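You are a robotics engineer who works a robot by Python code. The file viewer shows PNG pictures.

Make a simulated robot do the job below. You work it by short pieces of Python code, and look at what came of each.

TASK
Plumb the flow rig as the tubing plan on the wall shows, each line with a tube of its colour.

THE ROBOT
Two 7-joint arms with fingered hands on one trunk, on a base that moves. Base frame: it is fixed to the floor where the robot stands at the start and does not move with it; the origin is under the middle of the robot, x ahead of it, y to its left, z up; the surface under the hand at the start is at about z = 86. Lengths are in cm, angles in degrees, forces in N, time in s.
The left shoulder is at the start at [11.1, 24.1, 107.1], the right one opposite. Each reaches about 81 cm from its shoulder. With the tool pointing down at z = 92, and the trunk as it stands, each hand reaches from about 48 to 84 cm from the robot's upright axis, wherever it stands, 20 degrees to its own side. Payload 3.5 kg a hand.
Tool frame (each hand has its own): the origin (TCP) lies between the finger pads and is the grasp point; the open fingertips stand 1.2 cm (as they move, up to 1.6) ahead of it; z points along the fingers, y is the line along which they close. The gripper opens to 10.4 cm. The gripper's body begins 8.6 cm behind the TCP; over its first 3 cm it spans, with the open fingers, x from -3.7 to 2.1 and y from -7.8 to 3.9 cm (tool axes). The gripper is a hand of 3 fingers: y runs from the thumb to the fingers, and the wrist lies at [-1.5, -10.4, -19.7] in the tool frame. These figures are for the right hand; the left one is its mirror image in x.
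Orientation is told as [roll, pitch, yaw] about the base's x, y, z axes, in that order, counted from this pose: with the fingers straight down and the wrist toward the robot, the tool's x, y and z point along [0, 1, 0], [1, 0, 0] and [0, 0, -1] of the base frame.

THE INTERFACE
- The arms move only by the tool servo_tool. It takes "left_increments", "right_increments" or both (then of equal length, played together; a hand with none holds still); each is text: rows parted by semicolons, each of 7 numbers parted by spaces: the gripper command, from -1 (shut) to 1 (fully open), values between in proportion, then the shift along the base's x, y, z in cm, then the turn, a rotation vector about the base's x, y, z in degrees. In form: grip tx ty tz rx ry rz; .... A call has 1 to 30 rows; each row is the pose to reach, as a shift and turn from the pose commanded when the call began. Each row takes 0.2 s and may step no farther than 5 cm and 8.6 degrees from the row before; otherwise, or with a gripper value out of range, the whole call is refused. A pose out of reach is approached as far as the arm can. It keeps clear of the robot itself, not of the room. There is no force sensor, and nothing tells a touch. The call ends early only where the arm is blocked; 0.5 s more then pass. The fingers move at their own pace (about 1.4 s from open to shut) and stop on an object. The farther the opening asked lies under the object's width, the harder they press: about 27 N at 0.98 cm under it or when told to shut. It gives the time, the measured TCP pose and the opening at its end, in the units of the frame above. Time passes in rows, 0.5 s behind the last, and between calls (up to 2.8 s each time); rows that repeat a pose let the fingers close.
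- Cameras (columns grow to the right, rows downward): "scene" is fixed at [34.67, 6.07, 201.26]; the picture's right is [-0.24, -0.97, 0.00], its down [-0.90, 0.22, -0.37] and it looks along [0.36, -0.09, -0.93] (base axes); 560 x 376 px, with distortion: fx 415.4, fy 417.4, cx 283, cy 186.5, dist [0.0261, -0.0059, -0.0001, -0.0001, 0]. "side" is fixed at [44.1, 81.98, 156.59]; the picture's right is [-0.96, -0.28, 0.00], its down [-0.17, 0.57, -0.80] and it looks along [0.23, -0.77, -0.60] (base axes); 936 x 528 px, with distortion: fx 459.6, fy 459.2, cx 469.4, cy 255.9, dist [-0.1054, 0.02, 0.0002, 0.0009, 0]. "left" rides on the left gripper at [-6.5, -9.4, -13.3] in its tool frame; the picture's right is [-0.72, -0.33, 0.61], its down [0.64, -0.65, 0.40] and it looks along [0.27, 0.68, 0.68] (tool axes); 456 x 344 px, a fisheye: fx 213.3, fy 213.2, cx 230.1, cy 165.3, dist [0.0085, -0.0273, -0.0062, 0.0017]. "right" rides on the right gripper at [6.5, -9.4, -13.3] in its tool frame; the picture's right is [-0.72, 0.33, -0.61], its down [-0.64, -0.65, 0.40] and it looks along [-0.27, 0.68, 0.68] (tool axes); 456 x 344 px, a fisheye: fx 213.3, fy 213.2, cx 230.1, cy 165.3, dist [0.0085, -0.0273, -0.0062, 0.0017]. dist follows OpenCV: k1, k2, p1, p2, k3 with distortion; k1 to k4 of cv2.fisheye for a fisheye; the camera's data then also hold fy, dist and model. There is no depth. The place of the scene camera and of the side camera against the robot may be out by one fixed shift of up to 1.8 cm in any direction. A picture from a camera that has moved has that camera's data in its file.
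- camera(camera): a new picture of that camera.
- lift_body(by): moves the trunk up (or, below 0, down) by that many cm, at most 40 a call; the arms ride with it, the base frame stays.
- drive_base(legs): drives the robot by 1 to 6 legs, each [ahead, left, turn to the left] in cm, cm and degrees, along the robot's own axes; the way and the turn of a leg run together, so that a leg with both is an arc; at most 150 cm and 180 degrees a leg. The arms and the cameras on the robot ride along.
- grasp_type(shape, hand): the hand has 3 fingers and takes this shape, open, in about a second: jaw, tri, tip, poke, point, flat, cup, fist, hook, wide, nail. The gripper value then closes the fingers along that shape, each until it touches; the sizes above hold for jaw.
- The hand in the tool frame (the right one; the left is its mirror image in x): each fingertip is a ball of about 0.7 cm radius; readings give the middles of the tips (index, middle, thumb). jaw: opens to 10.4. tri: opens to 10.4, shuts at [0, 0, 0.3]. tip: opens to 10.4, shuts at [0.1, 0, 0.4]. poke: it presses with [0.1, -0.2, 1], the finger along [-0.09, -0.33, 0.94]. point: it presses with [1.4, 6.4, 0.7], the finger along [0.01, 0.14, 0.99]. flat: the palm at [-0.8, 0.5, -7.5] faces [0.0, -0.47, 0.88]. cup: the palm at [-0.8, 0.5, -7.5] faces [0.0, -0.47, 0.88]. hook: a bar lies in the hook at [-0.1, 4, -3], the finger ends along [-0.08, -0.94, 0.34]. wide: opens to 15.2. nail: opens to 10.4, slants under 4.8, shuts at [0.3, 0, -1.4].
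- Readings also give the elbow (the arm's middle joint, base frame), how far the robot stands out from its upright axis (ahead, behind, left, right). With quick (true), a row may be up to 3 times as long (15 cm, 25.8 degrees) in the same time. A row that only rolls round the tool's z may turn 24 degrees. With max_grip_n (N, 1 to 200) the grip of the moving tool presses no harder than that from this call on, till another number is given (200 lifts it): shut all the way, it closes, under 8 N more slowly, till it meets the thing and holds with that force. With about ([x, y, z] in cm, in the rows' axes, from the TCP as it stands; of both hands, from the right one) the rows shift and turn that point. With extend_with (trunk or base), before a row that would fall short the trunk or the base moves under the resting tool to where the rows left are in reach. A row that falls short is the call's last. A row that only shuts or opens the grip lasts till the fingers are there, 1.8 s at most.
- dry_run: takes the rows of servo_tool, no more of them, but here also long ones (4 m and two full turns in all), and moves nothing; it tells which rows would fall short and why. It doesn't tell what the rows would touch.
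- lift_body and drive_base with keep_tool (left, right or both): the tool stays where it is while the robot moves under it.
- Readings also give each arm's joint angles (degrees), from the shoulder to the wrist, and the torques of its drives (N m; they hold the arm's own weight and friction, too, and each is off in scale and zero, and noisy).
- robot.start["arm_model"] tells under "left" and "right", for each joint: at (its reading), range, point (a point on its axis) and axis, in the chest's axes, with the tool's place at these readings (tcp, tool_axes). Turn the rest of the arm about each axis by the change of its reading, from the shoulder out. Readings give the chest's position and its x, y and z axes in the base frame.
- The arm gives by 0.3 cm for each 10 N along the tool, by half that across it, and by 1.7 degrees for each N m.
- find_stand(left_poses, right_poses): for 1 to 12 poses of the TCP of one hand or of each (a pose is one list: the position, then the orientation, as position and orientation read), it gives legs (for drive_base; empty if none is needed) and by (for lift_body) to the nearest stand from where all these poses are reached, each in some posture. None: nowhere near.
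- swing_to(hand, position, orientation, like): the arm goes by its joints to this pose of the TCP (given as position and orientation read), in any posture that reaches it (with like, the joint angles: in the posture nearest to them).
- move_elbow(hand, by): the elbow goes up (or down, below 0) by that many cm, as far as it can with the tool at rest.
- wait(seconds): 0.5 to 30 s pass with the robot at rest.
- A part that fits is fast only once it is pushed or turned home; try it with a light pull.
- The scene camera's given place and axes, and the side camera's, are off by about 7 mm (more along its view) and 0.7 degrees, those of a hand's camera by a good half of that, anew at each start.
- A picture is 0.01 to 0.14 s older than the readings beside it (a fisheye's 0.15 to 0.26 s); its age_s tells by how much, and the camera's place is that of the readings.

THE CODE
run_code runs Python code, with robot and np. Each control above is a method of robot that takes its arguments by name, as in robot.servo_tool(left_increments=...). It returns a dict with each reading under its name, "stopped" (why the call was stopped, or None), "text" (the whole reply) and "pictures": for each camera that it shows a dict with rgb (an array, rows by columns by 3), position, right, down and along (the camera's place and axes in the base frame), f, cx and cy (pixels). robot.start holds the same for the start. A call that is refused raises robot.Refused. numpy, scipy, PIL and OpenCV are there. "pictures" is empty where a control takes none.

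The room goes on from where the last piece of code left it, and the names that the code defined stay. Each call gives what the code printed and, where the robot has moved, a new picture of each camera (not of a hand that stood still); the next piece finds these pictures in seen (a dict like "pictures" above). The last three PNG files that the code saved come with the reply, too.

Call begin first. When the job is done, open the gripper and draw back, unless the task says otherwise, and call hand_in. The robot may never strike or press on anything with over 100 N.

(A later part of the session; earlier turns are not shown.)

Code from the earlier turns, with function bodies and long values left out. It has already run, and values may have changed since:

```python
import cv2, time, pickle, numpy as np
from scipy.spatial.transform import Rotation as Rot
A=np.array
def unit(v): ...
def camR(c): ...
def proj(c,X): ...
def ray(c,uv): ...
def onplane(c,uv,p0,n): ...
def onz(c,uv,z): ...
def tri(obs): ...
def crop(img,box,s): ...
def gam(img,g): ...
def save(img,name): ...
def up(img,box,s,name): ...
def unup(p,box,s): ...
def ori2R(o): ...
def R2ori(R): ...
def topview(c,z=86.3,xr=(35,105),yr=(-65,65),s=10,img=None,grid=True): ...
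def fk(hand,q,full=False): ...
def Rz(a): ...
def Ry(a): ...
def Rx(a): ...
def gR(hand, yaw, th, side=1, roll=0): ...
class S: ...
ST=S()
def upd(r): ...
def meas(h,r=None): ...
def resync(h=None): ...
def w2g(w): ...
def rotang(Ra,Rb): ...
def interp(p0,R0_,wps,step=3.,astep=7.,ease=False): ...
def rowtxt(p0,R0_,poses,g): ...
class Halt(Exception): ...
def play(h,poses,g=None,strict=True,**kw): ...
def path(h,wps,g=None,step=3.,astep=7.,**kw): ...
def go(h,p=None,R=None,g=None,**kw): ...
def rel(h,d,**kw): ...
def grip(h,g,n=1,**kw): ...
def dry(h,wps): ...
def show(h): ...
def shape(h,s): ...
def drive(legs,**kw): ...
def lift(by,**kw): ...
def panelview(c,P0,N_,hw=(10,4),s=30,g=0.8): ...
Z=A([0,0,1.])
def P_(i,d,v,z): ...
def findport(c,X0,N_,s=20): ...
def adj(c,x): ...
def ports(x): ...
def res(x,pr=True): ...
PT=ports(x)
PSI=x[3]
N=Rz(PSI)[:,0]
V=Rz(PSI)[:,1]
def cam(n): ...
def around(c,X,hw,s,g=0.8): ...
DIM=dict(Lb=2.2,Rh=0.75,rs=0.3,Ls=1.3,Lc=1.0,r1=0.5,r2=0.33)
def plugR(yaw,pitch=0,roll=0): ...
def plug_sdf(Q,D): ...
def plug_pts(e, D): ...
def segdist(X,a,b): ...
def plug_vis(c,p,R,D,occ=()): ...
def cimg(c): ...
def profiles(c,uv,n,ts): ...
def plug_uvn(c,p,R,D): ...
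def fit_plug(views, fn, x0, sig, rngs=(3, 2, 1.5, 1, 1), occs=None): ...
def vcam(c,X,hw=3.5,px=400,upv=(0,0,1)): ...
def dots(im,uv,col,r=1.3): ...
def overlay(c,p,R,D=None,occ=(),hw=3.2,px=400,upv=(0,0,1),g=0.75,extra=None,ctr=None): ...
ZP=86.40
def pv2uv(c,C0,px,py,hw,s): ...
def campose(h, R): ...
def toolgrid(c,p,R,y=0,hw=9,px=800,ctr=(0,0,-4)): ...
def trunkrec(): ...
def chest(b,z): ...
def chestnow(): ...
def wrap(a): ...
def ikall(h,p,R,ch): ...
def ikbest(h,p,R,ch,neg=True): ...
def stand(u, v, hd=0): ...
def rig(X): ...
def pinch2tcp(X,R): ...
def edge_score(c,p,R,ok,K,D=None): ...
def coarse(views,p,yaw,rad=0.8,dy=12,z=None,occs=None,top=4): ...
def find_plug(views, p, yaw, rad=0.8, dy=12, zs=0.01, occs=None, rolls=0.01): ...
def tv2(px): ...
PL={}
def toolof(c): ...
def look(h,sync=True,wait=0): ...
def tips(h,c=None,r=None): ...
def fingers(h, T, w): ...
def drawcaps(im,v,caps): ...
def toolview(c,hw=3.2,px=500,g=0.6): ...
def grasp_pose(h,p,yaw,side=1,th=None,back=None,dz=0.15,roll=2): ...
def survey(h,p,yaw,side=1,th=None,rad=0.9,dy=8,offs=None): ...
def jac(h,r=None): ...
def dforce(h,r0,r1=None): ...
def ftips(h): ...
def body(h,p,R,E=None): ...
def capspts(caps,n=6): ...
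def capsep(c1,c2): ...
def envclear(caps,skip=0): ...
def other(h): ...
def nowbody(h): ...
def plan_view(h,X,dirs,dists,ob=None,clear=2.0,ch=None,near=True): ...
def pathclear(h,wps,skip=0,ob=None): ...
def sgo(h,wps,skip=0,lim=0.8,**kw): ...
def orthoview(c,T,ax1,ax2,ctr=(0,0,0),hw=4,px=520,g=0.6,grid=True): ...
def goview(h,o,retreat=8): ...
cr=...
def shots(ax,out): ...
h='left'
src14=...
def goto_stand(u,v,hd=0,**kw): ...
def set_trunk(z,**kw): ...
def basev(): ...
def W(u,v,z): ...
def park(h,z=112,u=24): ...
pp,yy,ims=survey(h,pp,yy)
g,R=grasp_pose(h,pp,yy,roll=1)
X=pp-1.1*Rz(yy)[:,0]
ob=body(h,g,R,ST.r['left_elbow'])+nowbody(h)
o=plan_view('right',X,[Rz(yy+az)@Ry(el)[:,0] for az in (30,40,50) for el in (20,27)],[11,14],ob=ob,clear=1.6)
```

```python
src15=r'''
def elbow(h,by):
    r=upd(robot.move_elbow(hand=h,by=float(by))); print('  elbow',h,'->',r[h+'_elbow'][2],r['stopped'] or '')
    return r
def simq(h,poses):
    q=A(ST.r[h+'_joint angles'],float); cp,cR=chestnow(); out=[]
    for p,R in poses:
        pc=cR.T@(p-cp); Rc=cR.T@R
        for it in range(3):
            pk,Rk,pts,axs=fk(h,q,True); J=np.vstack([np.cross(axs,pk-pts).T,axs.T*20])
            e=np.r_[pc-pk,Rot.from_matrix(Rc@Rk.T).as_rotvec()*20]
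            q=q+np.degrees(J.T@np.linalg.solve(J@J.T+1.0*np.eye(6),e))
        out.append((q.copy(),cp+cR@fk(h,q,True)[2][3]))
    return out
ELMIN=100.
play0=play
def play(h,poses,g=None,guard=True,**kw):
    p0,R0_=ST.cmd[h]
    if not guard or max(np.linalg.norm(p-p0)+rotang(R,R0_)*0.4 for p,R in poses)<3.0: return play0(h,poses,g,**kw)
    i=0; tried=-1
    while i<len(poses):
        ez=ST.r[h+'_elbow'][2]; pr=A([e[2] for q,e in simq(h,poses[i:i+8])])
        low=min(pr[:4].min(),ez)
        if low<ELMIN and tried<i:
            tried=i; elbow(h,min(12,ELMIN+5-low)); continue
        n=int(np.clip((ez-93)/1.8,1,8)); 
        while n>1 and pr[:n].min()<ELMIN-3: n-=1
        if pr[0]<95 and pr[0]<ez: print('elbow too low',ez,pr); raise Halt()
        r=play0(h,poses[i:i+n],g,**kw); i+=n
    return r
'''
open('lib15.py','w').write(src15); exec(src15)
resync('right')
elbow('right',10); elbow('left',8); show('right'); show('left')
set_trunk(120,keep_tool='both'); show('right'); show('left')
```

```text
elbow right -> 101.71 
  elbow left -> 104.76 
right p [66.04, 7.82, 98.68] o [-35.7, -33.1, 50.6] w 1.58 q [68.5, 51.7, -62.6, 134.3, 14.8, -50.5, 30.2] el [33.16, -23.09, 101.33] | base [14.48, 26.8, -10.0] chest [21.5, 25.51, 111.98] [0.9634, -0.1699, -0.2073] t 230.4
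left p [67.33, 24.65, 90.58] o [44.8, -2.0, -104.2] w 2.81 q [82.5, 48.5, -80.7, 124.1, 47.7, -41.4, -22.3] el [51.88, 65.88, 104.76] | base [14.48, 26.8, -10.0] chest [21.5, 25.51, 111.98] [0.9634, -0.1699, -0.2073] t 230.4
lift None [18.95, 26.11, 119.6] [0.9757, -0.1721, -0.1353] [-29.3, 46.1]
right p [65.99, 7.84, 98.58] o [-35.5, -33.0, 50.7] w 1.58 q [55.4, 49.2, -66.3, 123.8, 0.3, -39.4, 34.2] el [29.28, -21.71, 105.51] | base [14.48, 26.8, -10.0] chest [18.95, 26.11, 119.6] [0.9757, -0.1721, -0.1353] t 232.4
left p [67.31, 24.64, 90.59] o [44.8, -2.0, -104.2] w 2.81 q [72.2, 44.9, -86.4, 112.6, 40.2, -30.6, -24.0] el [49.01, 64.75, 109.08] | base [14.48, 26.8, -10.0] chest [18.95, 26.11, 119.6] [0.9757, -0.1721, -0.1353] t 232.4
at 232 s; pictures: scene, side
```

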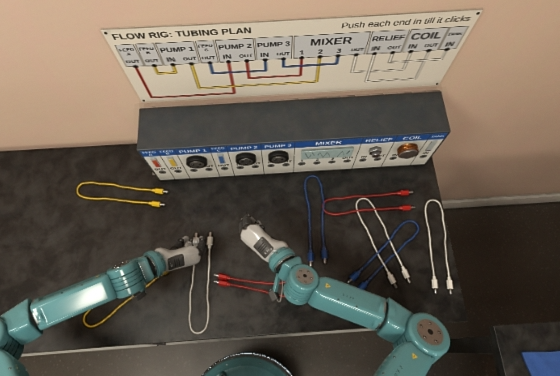

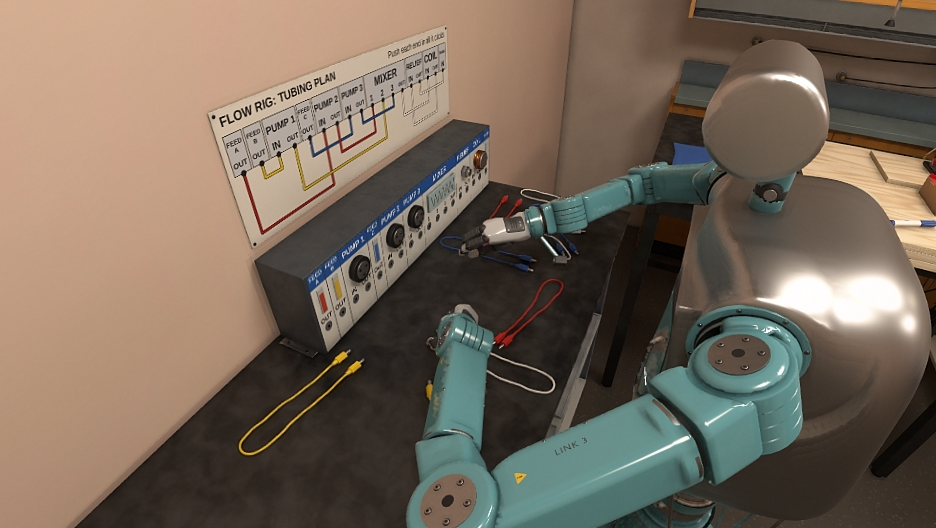

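```python
pp,yy,ims=survey(h,pp,yy)
g,R=grasp_pose(h,pp,yy,roll=1)
X=pp-1.1*Rz(yy)[:,0]
ob=body(h,g,R,ST.r['left_elbow'])+nowbody(h)
o=plan_view('right',X,[Rz(yy+az)@Ry(el)[:,0] for az in (40,50,60) for el in (22,30)],[11,14],ob=ob,clear=1.6)
o=[t for t in o if body('right',t[1],t[2])[6][0][2]>97]
print([t[3] for t in o[:2]])
goview('right',o); show('right')
cr=look('right',wait=0.5)
src16=r'''
def touchdown(h,g,R,F0=5.0,verbose=True):
    go(h,g+Z*1.2,R,step=1.5); c=look(h,wait=0.5)
    go(h,g+Z*0.7,R); r0=ST.r; dz=0.7
    while dz>-0.7:
        F=dforce(h,r0); dz-=0.2 if F[2]<2 else 0.1
        go(h,g+Z*dz,R); F=dforce(h,r0)
        if verbose: print('  dz %.2f'%dz,meas(h)[0]-g,F,ftips(h))
        if F[2]>F0: break
    return dz
'''
open('lib16.py','w').write(src16); exec(src16)
touchdown(h,g,R,6)
c0=look(h,sync=False); cr0=look('right')
def farview(c,X,hw=3.2,px=500,g=0.6): return gam(vcam(c,X,hw,px)['rgb'],g)
save(np.hstack([farview(cr,X),farview(cr0,X),toolview(c0)]),'a.png')
```

```text
survey [ 68.41  24.58  86.67 -13.87   1.53] moved [-0.02  0.01 -0.13] inl 121 159
[{'di': 0, 'D': 14, 'px': (120, 90), 'mg': 45, 'sep': 2.2, 'env': 3.4, 'rot': 16}, {'di': 0, 'D': 14, 'px': (75, 170), 'mg': 46, 'sep': 2.1, 'env': 3.4, 'rot': 16}]
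  elbow right -> 110.98 
view {'di': 0, 'D': 14, 'px': (120, 90), 'mg': 45, 'sep': 2.2, 'env': 3.4, 'rot': 16}
right p [72.72, 15.34, 91.0] o [-39.7, -29.0, 37.8] w 1.58 q [66.2, 21.5, -88.6, 97.7, -17.4, -60.7, 53.8] el [39.67, -10.46, 104.58] | base [14.48, 26.8, -10.0] chest [18.78, 26.11, 119.91] [0.976, -0.1722, -0.1331] t 240.2
  dz 0.50 [ 0.14 -0.08  0.45] [-0.8   0.96  0.74] w 2.81 idx [0.03 2.1  0.4 ] th [-0.01 -2.11  0.23]
  dz 0.30 [ 0.14 -0.1   0.34] [-0.62  0.74  0.65] w 2.81 idx [0.03 2.1  0.4 ] th [-0.01 -2.11  0.23]
  dz 0.10 [ 0.31 -0.15  0.09] [ 1.28 -1.48 -0.61] w 2.82 idx [0.03 2.1  0.4 ] th [-0.01 -2.11  0.23]
  dz -0.10 [ 0.11 -0.26  0.  ] [ 1.28 -2.98  0.18] w 2.63 idx [0.03 2.1  0.4 ] th [ 0.14 -2.1   0.34]
  dz -0.30 [ 0.13 -0.23  0.04] [-0.21  0.86  6.06] w 2.73 idx [0.03 2.1  0.4 ] th [ 0.22 -2.18  0.22]
at 246 s; pictures: scene, right, left, side, a.png
```

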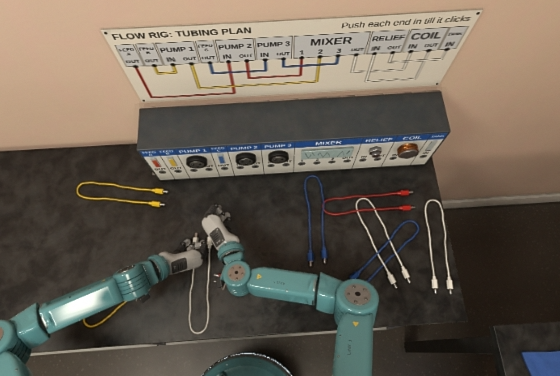

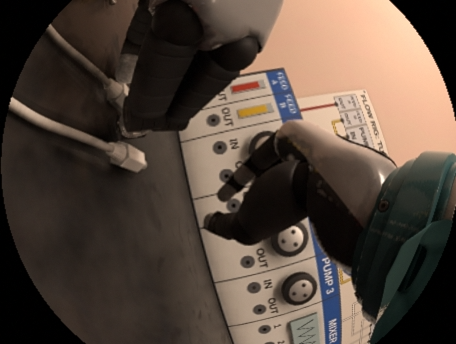

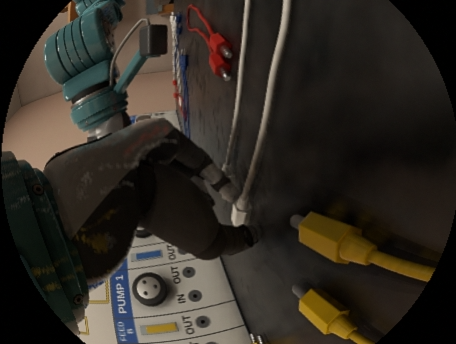

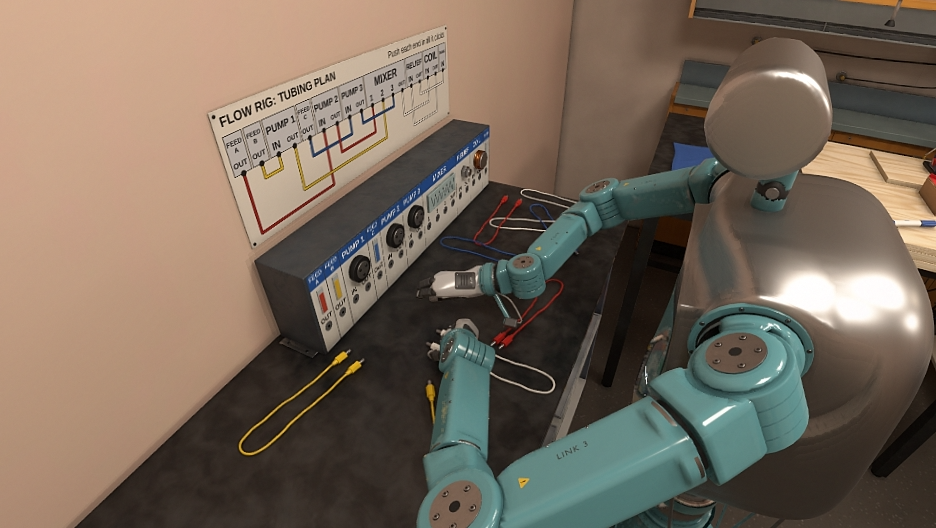

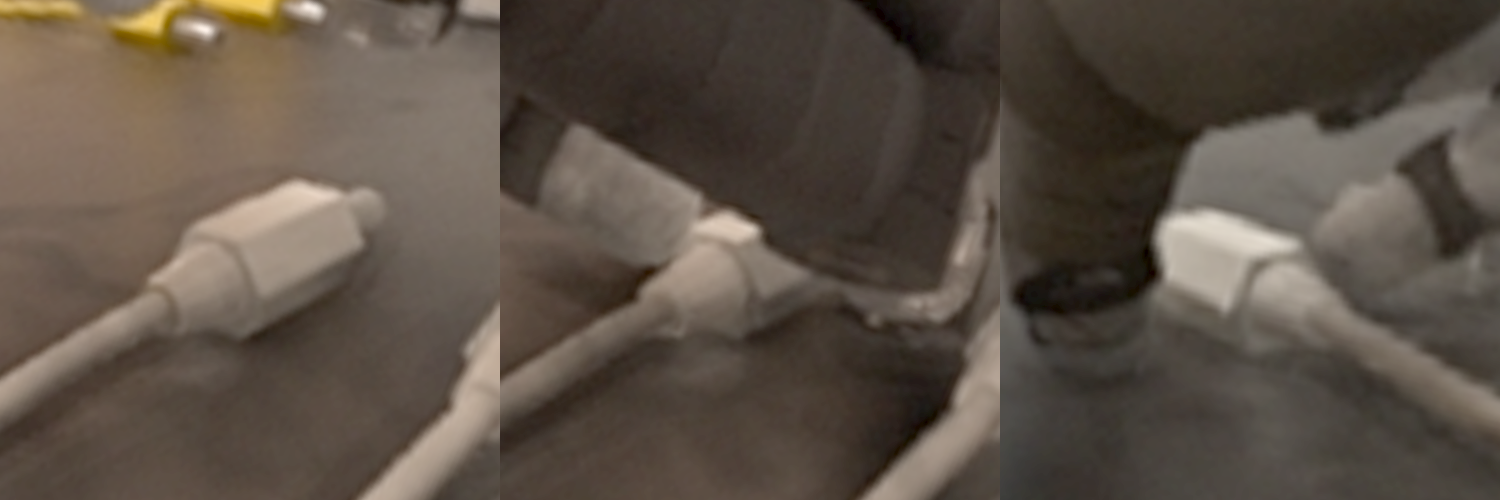

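```python
go(h,g+Z*0.7,R)
g,R=grasp_pose(h,pp,yy,roll=-0.5)
touchdown(h,g,R,7)
c0=look(h,sync=False); cr0=look('right')
r=grip(h,-1,1,max_grip_n=9); print(ftips(h),r['t']); 
c1=look(h,sync=False); cr1=look('right')
rel(h,[0,0,0.4]); print(ftips(h))
rel(h,[0,0,1.2],step=0.6); print(ftips(h))
c2=look(h,sync=False,wait=0.5); cr2=look('right'); print(ftips(h))
save(np.vstack([np.hstack([toolview(c,px=400) for c in (c0,c1,c2)]),np.hstack([farview(c,X,px=400) for c in (cr0,cr1,cr2)])]),'a.png')
```

```text
dz 0.50 [ 0.13 -0.16  0.63] [-1.65  1.86  1.46] w 2.76 idx [-0.01  1.97  0.35] th [-0.17 -2.09  0.29]
  dz 0.30 [ 0.02 -0.17  0.34] [-1.03  0.59  0.68] w 2.76 idx [-0.01  1.97  0.35] th [-0.17 -2.09  0.29]
  dz 0.10 [ 0.07 -0.26  0.29] [-1.39  1.69  1.37] w 2.76 idx [-0.01  1.97  0.35] th [-0.17 -2.09  0.29]
  dz -0.10 [ 0.14 -0.17 -0.06] [-0.05 -0.25  0.38] w 2.76 idx [-0.01  1.97  0.35] th [-0.02 -2.02  0.3 ]
  dz -0.30 [-0.02 -0.24 -0.07] [-1.26  1.88  4.32] w 2.77 idx [0.   1.89 0.31] th [-0.02 -2.02  0.3 ]
  dz -0.40 [-0.06 -0.26 -0.05] [-1.84  2.25  6.63] w 2.51 idx [-0.01  1.91  0.38] th [-0.02 -2.02  0.3 ]
  dz -0.50 [-0.03 -0.29 -0.09] [-1.87  2.23  7.11] w 2.52 idx [-0.01  1.91  0.38] th [ 0.09 -2.12  0.26]
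w 0.98 idx [-0.03  1.47  0.51] th [ 0.01 -1.38  0.31] 252.6
w 0.62 idx [-0.14  1.16  0.49] th [-0.08 -1.24  0.31]
w 0.49 idx [-0.19  0.53  0.29] th [ 0.04 -0.83  0.23]
w 0.00 idx [-0.12  0.32  0.4 ] th [ 0.12 -0.79  0.26]
at 255 s; pictures: scene, left, side, a.png
```

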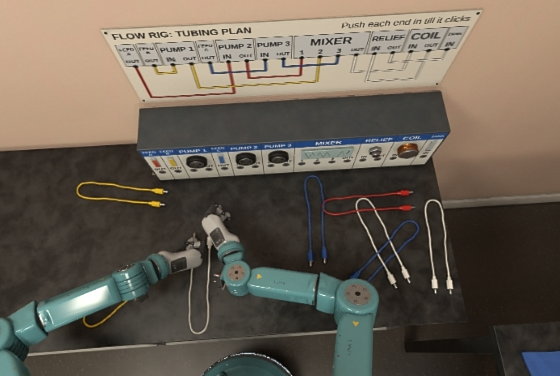

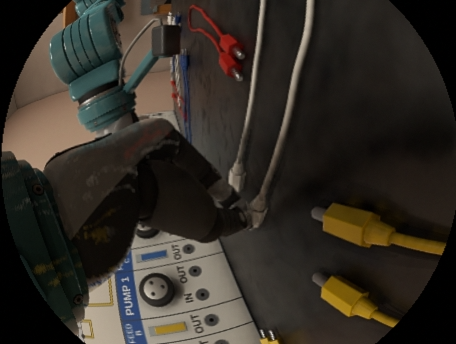

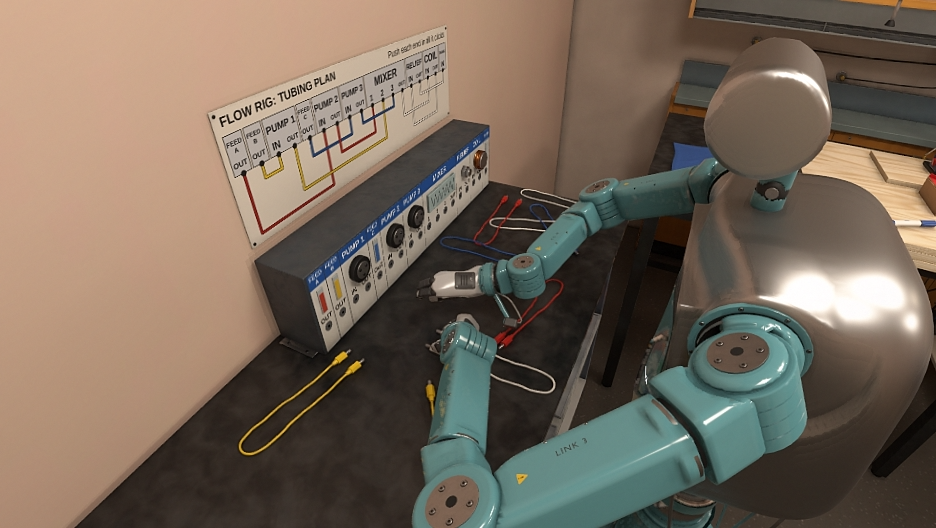

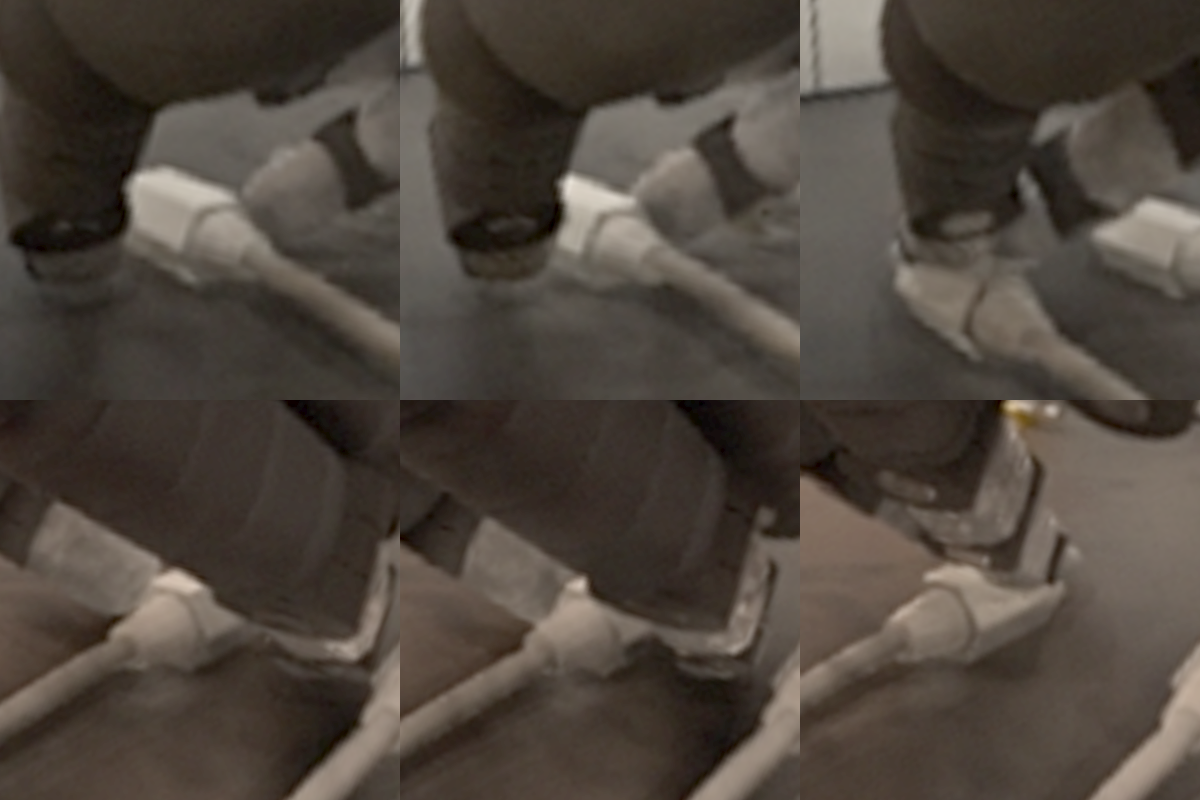

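```python
grip(h,w2g(2.6),2,max_grip_n=200); rel(h,[0,0,1])
c=look(h,wait=0.5)
p1,y1,q=find_plug([c],pp,yy,0.6,8); print(p1,y1,q)
import __main__
ZPs=ZP; ZP=pp[2]; p1,y1,q=find_plug([c],pp,yy,0.6,8); ZP=ZPs; print(p1,y1,q,pp,yy)
pp,yy=p1,y1
g,R=grasp_pose(h,pp,yy,roll=-0.5,back=1.35)
touchdown(h,g,R,3,verbose=False); print(ftips(h))
seq=[look(h,sync=False)]
r=grip(h,-1,1,max_grip_n=3); print(ftips(h),r['t']); seq.append(look(h,sync=False))
for i in range(3):
    r=upd(robot.wait(seconds=1.0)); print(ftips(h),r['t'],meas(h)[0]-g); seq.append(look(h,sync=False))
for i in range(5):
    r=rel(h,[0,0,0.2]); print(ftips(h),r['t'],meas(h)[0]-g); seq.append(look(h,sync=False))
ims=[farview(c,pp-1.2*Rz(yy)[:,0],2.4,320) for c in seq]
save(np.vstack([np.hstack(ims[:5]),np.hstack(ims[5:])]),'a.png')
```

```text
[68.77 24.76 86.4 ] -13.512711874792862 (np.float64(5.87), np.float64(56.6), np.float64(62.9), np.float64(-0.0))
[68.3  25.18 86.67] -14.278903264365612 (np.float64(6.02), np.float64(54.5), np.float64(62.1), np.float64(-0.0)) [68.41 24.58 86.67] -13.870775628869476
w 2.53 idx [-0.03  1.88  0.27] th [ 0.01 -2.16  0.35]
w 0.92 idx [0.04 1.42 0.48] th [-0.05 -1.45  0.33] 261.9
w 0.80 idx [-0.04  1.16  0.53] th [-0.02 -1.4   0.28] 262.9 [-0.02 -0.31  0.13]
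w 0.80 idx [-0.04  1.16  0.53] th [-0.02 -1.4   0.28] 263.9 [-0.02 -0.31  0.13]
w 0.80 idx [-0.04  1.16  0.53] th [-0.02 -1.4   0.28] 264.9 [-0.02 -0.31  0.13]
w 0.81 idx [-0.04  1.16  0.53] th [-0.02 -1.4   0.28] 265.1 [-0.02 -0.3   0.13]
w 0.82 idx [-0.1   1.01  0.47] th [-0.02 -1.4   0.28] 265.7 [-0.03 -0.04  0.08]
w 0.82 idx [-0.1   1.01  0.47] th [-0.02 -1.4   0.28] 266.2 [ 0.01 -0.08  0.47]
w 0.82 idx [-0.1   1.01  0.47] th [-0.02 -1.4   0.28] 266.7 [ 0.03 -0.12  0.61]
w 0.82 idx [-0.1   1.01  0.47] th [-0.02 -1.4   0.28] 267.3 [ 0.03 -0.1   0.87]
at 267 s; pictures: scene, left, side, a.png
```

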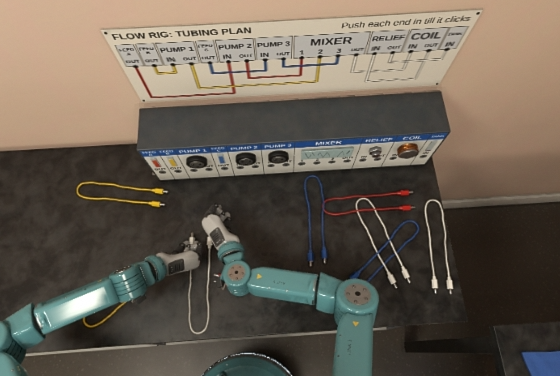

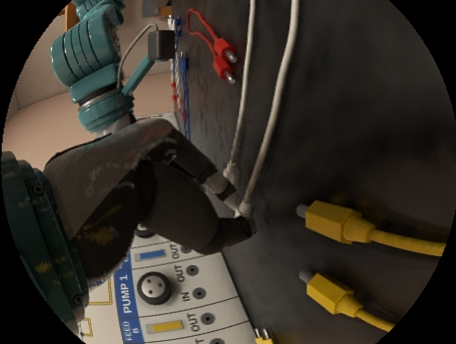

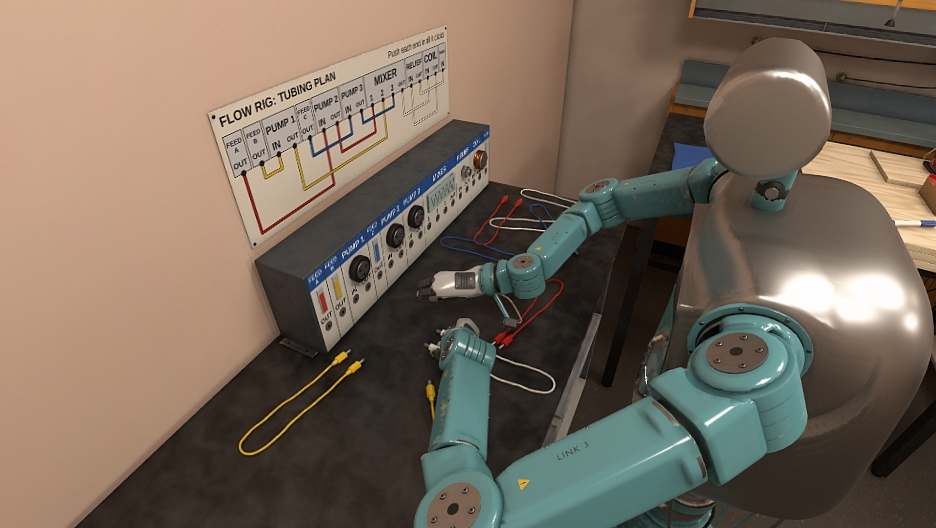

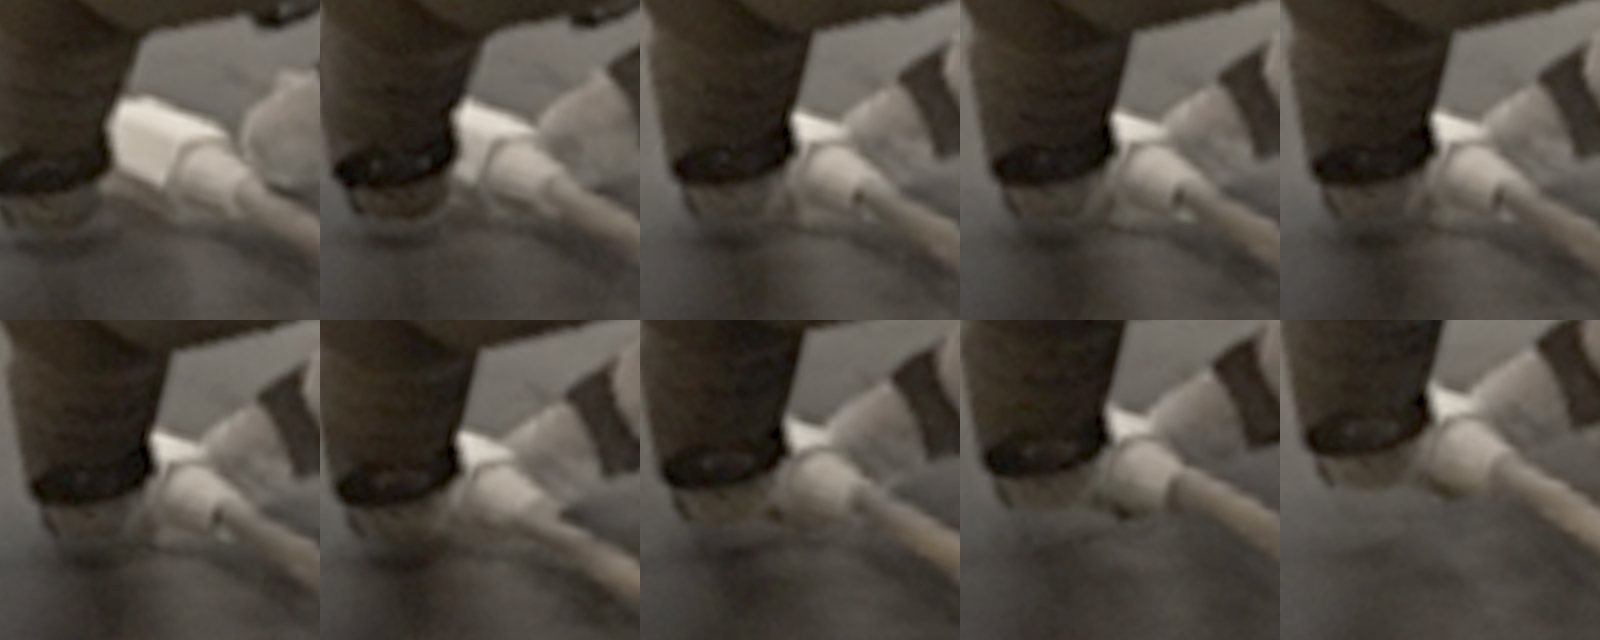

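```python
for i in range(3):
    rel(h,[0,0,2.3],step=0.8); print(ftips(h))
cl=look(h,wait=0.5); cr=look('right'); print(ftips(h))
Xc=cl['T'][0]
save(np.hstack([toolview(cl,px=600),farview(cr,Xc,px=600)]),'a.png')
for az in (0,30,90,130,160,180):
    dirs=[Rz(yy+az)@Ry(el)[:,0] for el in (0,10,20)]
    o=plan_view('right',Xc,dirs,[9,12,16],clear=1.5); print('  ',az,[t[3] for t in o[:1]]); globals()['o%d'%az]=o
```

```text
w 0.82 idx [-0.1   1.01  0.47] th [-0.02 -1.4   0.28]
w 0.00 idx [-0.05  0.38  0.43] th [ 0.   -0.81  0.44]
w 0.00 idx [-0.14  0.44  0.42] th [-0.01 -0.79  0.3 ]
w 0.00 idx [-0.14  0.44  0.42] th [-0.01 -0.79  0.3 ]
   0 [{'di': 0, 'D': 9, 'px': (110, 170), 'mg': 17, 'sep': 1.6, 'env': 2.9, 'rot': 68}]
   30 [{'di': 0, 'D': 9, 'px': (120, 90), 'mg': 40, 'sep': 2.6, 'env': 5.9, 'rot': 37}]
   90 [{'di': 0, 'D': 9, 'px': (170, 90), 'mg': 30, 'sep': 2.8, 'env': 6.0, 'rot': 55}]
   130 [{'di': 2, 'D': 9, 'px': (75, 170), 'mg': 19, 'sep': 1.8, 'env': 4.1, 'rot': 174}]
   160 []
   180 []
at 271 s; pictures: scene, left, side, a.png
```

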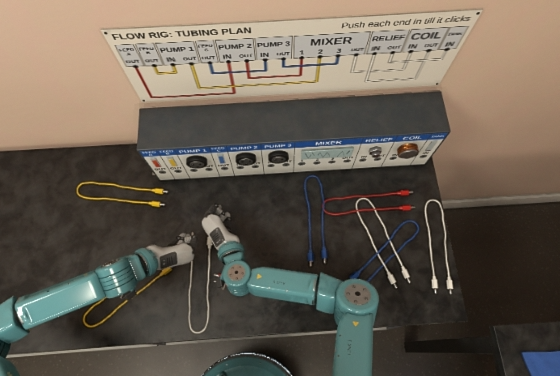

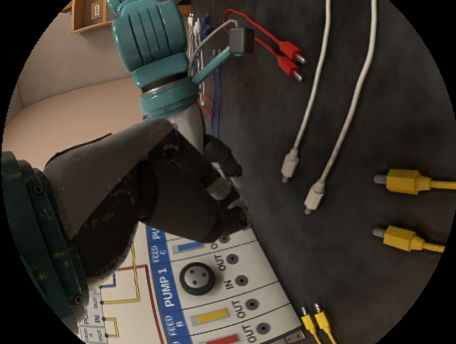

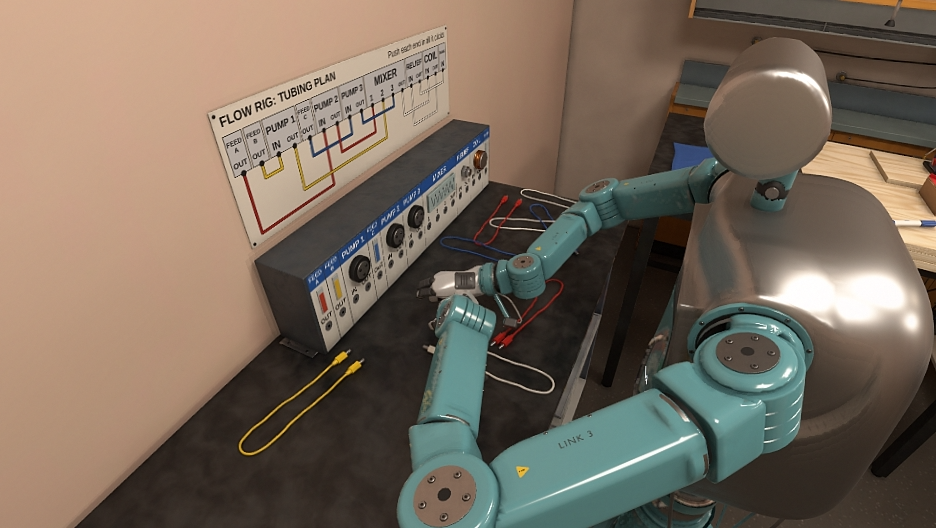

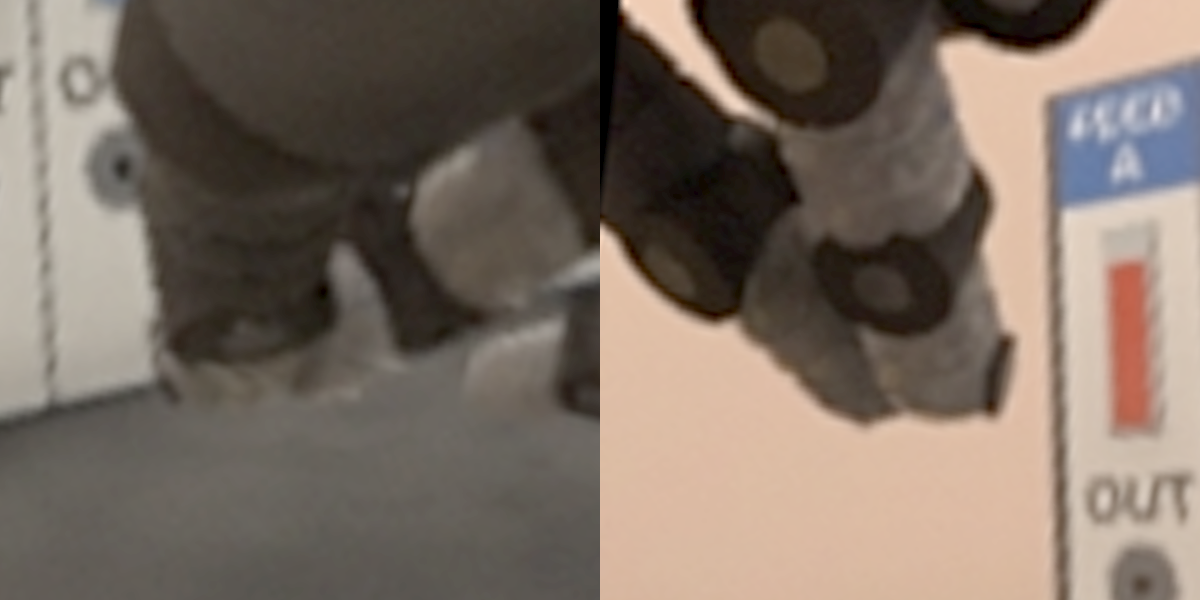

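```python
grip(h,w2g(2.2),2,max_grip_n=200)
pO,RO=ST.cmd['right']
go('right',pO+A([-3,-10,6]),RO)
def find_z(views,p,yaw,z,rad=0.8,dy=12,occs=None):
    s,p0,y0=coarse(views,p,yaw,rad,dy,z=z,occs=occs)[0]
    fn=lambda x,k:(x[:3],plugR(x[3]),DIM)
    x,inl,tot,sd=fit_plug(views,fn,np.r_[p0,y0],[1,1,0.01,15],rngs=(2,1.5,1,1),occs=occs)
    return x[:3],x[3],(round(s/len(views),2),round(inl,1),round(tot,1))
c=look(h,wait=0.5); p1,y1,q=find_z([c],pp,yy,pp[2],1.5,24); print(p1,y1,q)
pp,yy,ims=survey(h,p1,y1)
g,R=grasp_pose(h,pp,yy,roll=-0.5,back=2.85)
touchdown(h,g,R,3,verbose=False); print(ftips(h),meas(h)[0]-g)
seq=[look(h,sync=False)]
r=grip(h,-1,1,max_grip_n=5); r=upd(robot.wait(seconds=1.0)); print(ftips(h),r['t']); seq.append(look(h,sync=False))
for dz in (1,2,3):
    r=rel(h,[0,0,dz],step=0.6); print(ftips(h),r['t'],meas(h)[0]-g); seq.append(look(h,sync=False,wait=0.5))
save(np.vstack([np.hstack([toolview(c,3,320) for c in seq]),np.hstack([cv2.resize(i,(320,320)) for i in ims+ims[:2]])]),'a.png')
```

```text
[68.96 25.37 86.67] -11.213417641065274 (np.float64(7.14), np.float64(64.1), np.float64(66.1))
survey [ 68.81  25.41  86.65 -11.25  -0.39] moved [-0.15  0.04 -0.02] inl 159 189
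w 1.93 idx [-0.02  1.66  0.47] th [ 0.14 -1.85  0.29] [ 0.   -0.07 -0.03]
w 0.03 idx [-0.16  0.79  0.55] th [-0.03 -0.87  0.29] 285.1
w 0.03 idx [-0.19  0.16  0.25] th [ 0.05 -0.74  0.31] 286.0 [ 0.03 -0.13  0.64]
w 0.03 idx [-0.23  0.33  0.42] th [ 0.09 -0.61  0.42] 288.1 [-0.08  0.    2.85]
w 0.03 idx [-0.22  0.24  0.29] th [ 0.08 -0.67  0.41] 290.3 [0.08 0.   5.76]
at 291 s; pictures: scene, right, left, side, a.png
```

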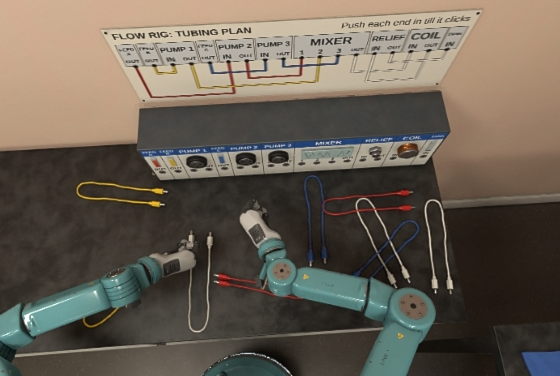

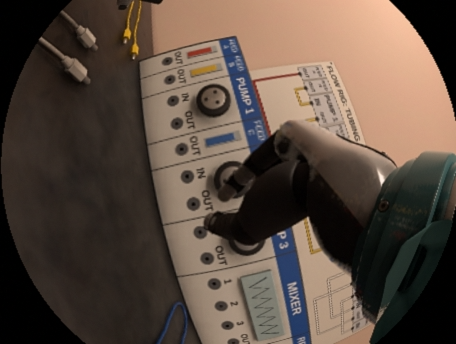

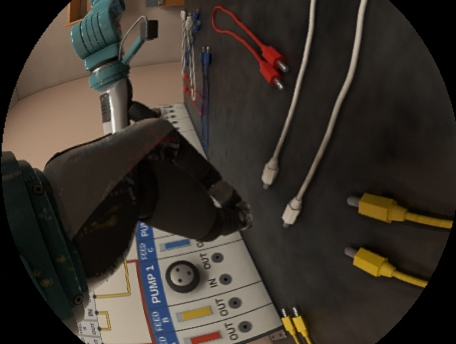

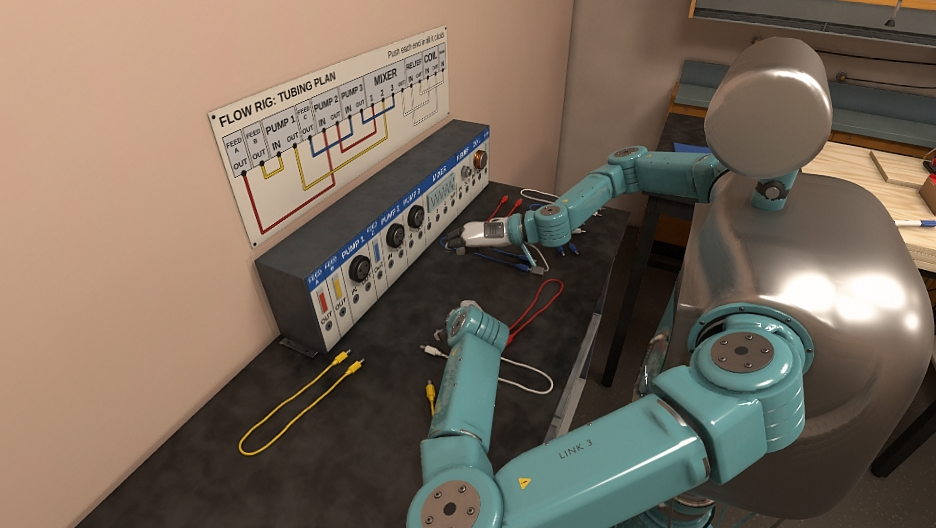

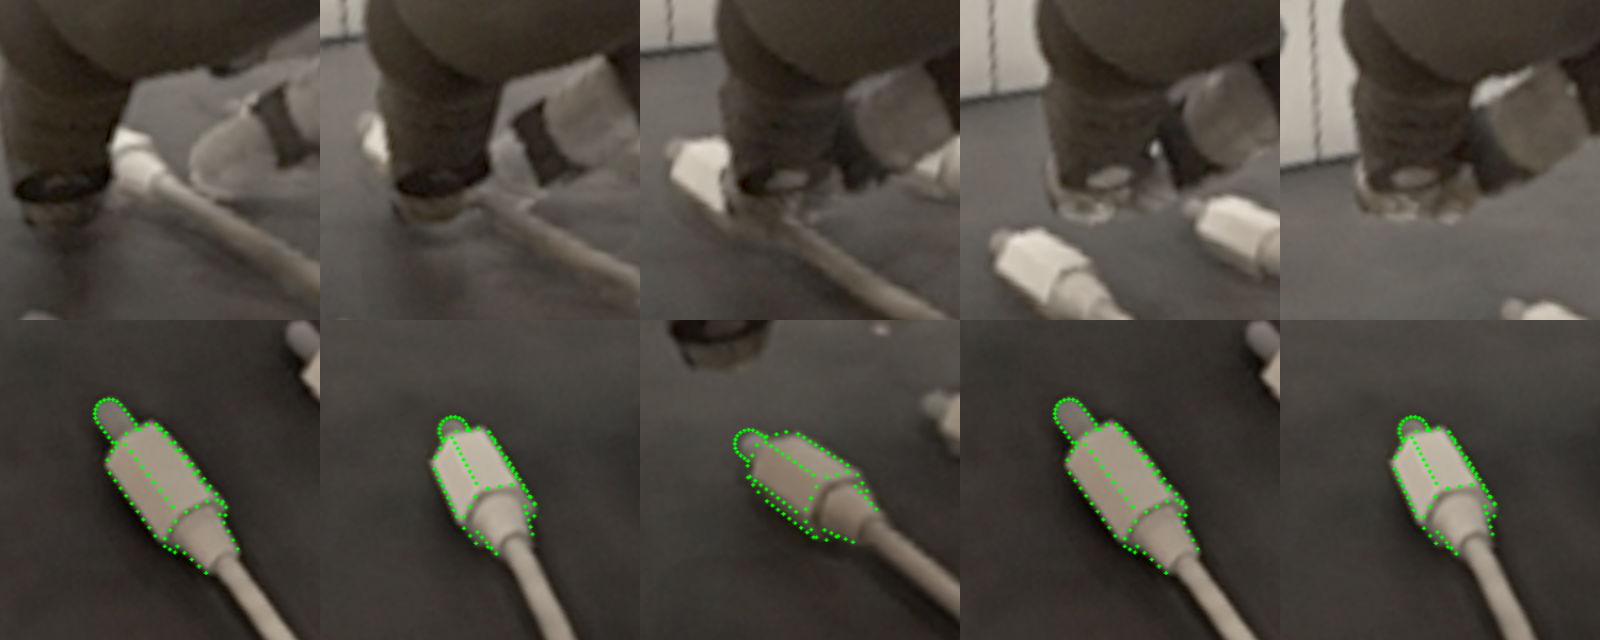

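```python
grip(h,w2g(2.6),2,max_grip_n=200)
park('right')
pp,yy=PL['Y2b'][:2]
g,R=grasp_pose(h,pp,yy,roll=-0.5)
sgo(h,[(g+Z*10,R)])
pp,yy,ims=survey(h,pp,yy); show(h)
g,R=grasp_pose(h,pp,yy,roll=-0.5)
X=pp-1.1*Rz(yy)[:,0]
ob=body(h,g,R,ST.r['left_elbow'])+nowbody(h)
o=plan_view('right',X,[Rz(yy+az)@Ry(el)[:,0] for az in (180,170) for el in (15,22,30)],[9,12,16],ob=ob,clear=1.3)
print([(t[3],body('right',t[1],t[2])[6][0][2].round()) for t in o[:5]])
save(np.hstack(ims),'a.png')
```

```text
survey [ 61.93  32.37  86.64 -65.06  -0.13] moved [-0.02  0.06  0.24] inl 129 190
left p [61.18, 33.75, 90.31] o [45.0, -2.1, -154.4] w 2.56 q [74.5, 55.8, -86.5, 95.6, 135.3, -58.0, -143.9] el [46.4, 69.47, 112.47] | base [14.48, 26.8, -10.0] chest [18.75, 26.14, 119.93] [0.9762, -0.1722, -0.1321] t 304.3
[({'di': 0, 'D': 12, 'px': (75, 170), 'mg': 18, 'sep': 2.0, 'env': 1.6, 'rot': 139}, np.float64(96.0)), ({'di': 1, 'D': 16, 'px': (120, 90), 'mg': 26, 'sep': 1.7, 'env': 4.3, 'rot': 127}, np.float64(98.0)), ({'di': 2, 'D': 12, 'px': (75, 170), 'mg': 25, 'sep': 2.1, 'env': 1.4, 'rot': 146}, np.float64(100.0)), ({'di': 3, 'D': 16, 'px': (120, 90), 'mg': 20, 'sep': 3.5, 'env': 2.3, 'rot': 61}, np.float64(99.0)), ({'di': 4, 'D': 16, 'px': (120, 90), 'mg': 15, 'sep': 4.1, 'env': 4.4, 'rot': 48}, np.float64(101.0))]
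at 304 s; pictures: scene, right, left, side, a.png
```

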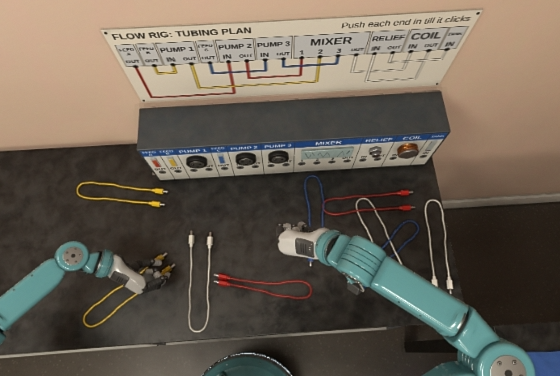

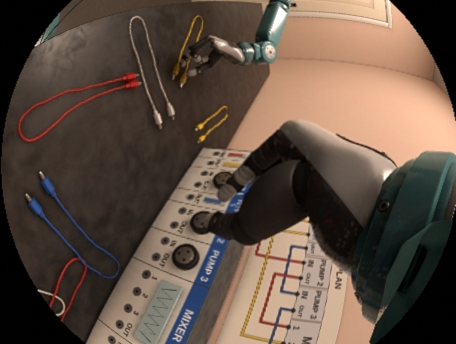

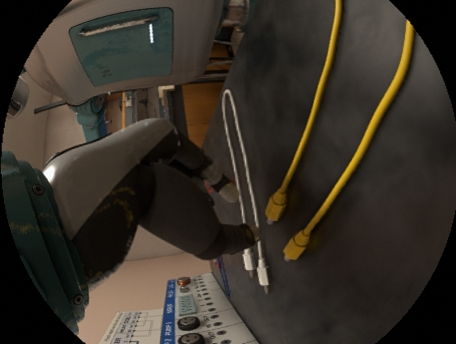

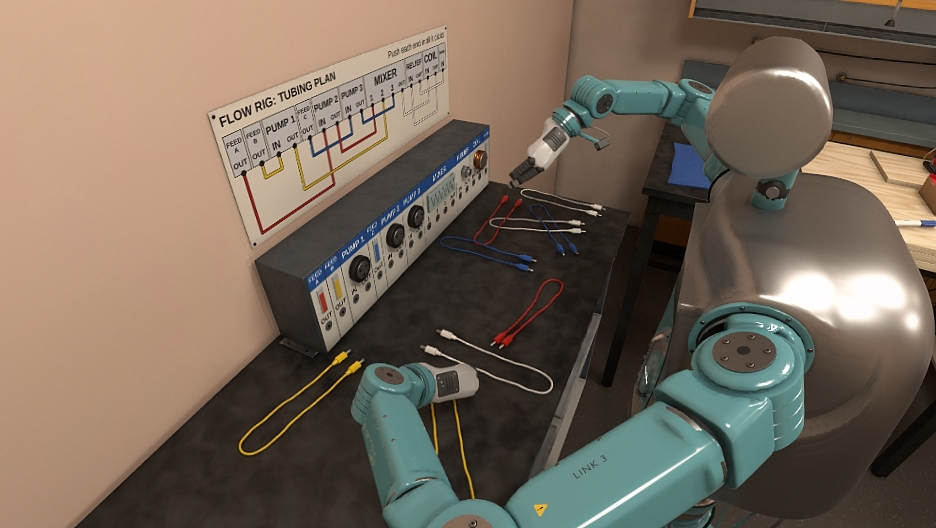

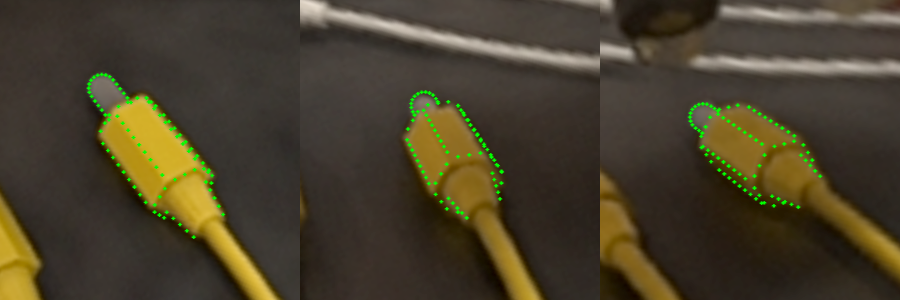

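```python
goview('right',[t for t in o if t[3]['rot']<70]); show('right')
cr=look('right',wait=0.5)
p1,y1,q=find_z([cr],pp,yy,pp[2],0.8,4); print(p1-pp,y1,q)
touchdown(h,g,R,3,verbose=False); print(ftips(h),meas(h)[0]-g)
sr=[cr,look('right')]; sl=[look(h,sync=False)]
r=grip(h,-1,1,max_grip_n=2); r=upd(robot.wait(seconds=1.5)); print(ftips(h),r['t']); sr.append(look('right'))
r=rel(h,[0,0,1.2],step=0.4); upd(robot.wait(seconds=0.5)); print(ftips(h),r['t']); sr.append(look('right'))
save(np.vstack([np.hstack([farview(c,p1-1.1*Rz(yy)[:,0],3,600) for c in sr[:2]]),np.hstack([farview(c,p1-1.1*Rz(yy)[:,0],3,600) for c in sr[2:]])]),'a.png')
print(unit(X-cr['position']),Rz(yy)[:,0])
```

```text
view {'di': 3, 'D': 16, 'px': (120, 90), 'mg': 20, 'sep': 3.5, 'env': 2.3, 'rot': 61}
right p [69.85, 34.55, 95.73] o [-65.6, -27.4, 136.9] w 1.58 q [64.1, -3.1, -58.8, 41.9, 136.7, -62.4, -150.3] el [42.39, 1.57, 104.6] | base [14.48, 26.8, -10.0] chest [18.73, 25.95, 120.06] [0.9761, -0.1722, -0.1325] t 308.2
[-0.22  0.47 -0.  ] -65.1257098157683 (np.float64(4.91), np.float64(48.2), np.float64(57.1))
w 2.57 idx [-0.09  2.03  0.37] th [ 0.03 -2.1   0.29] [-0.09 -0.03 -0.03]
w 0.41 idx [0.01 1.46 0.52] th [-0.04 -1.24  0.24] 314.6
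w 0.44 idx [0.   1.2  0.55] th [ 0.06 -1.27  0.24] 315.5
[-0.23  0.93 -0.28] [ 0.42 -0.91 -0.  ]
at 316 s; pictures: scene, right, left, side, a.png
```

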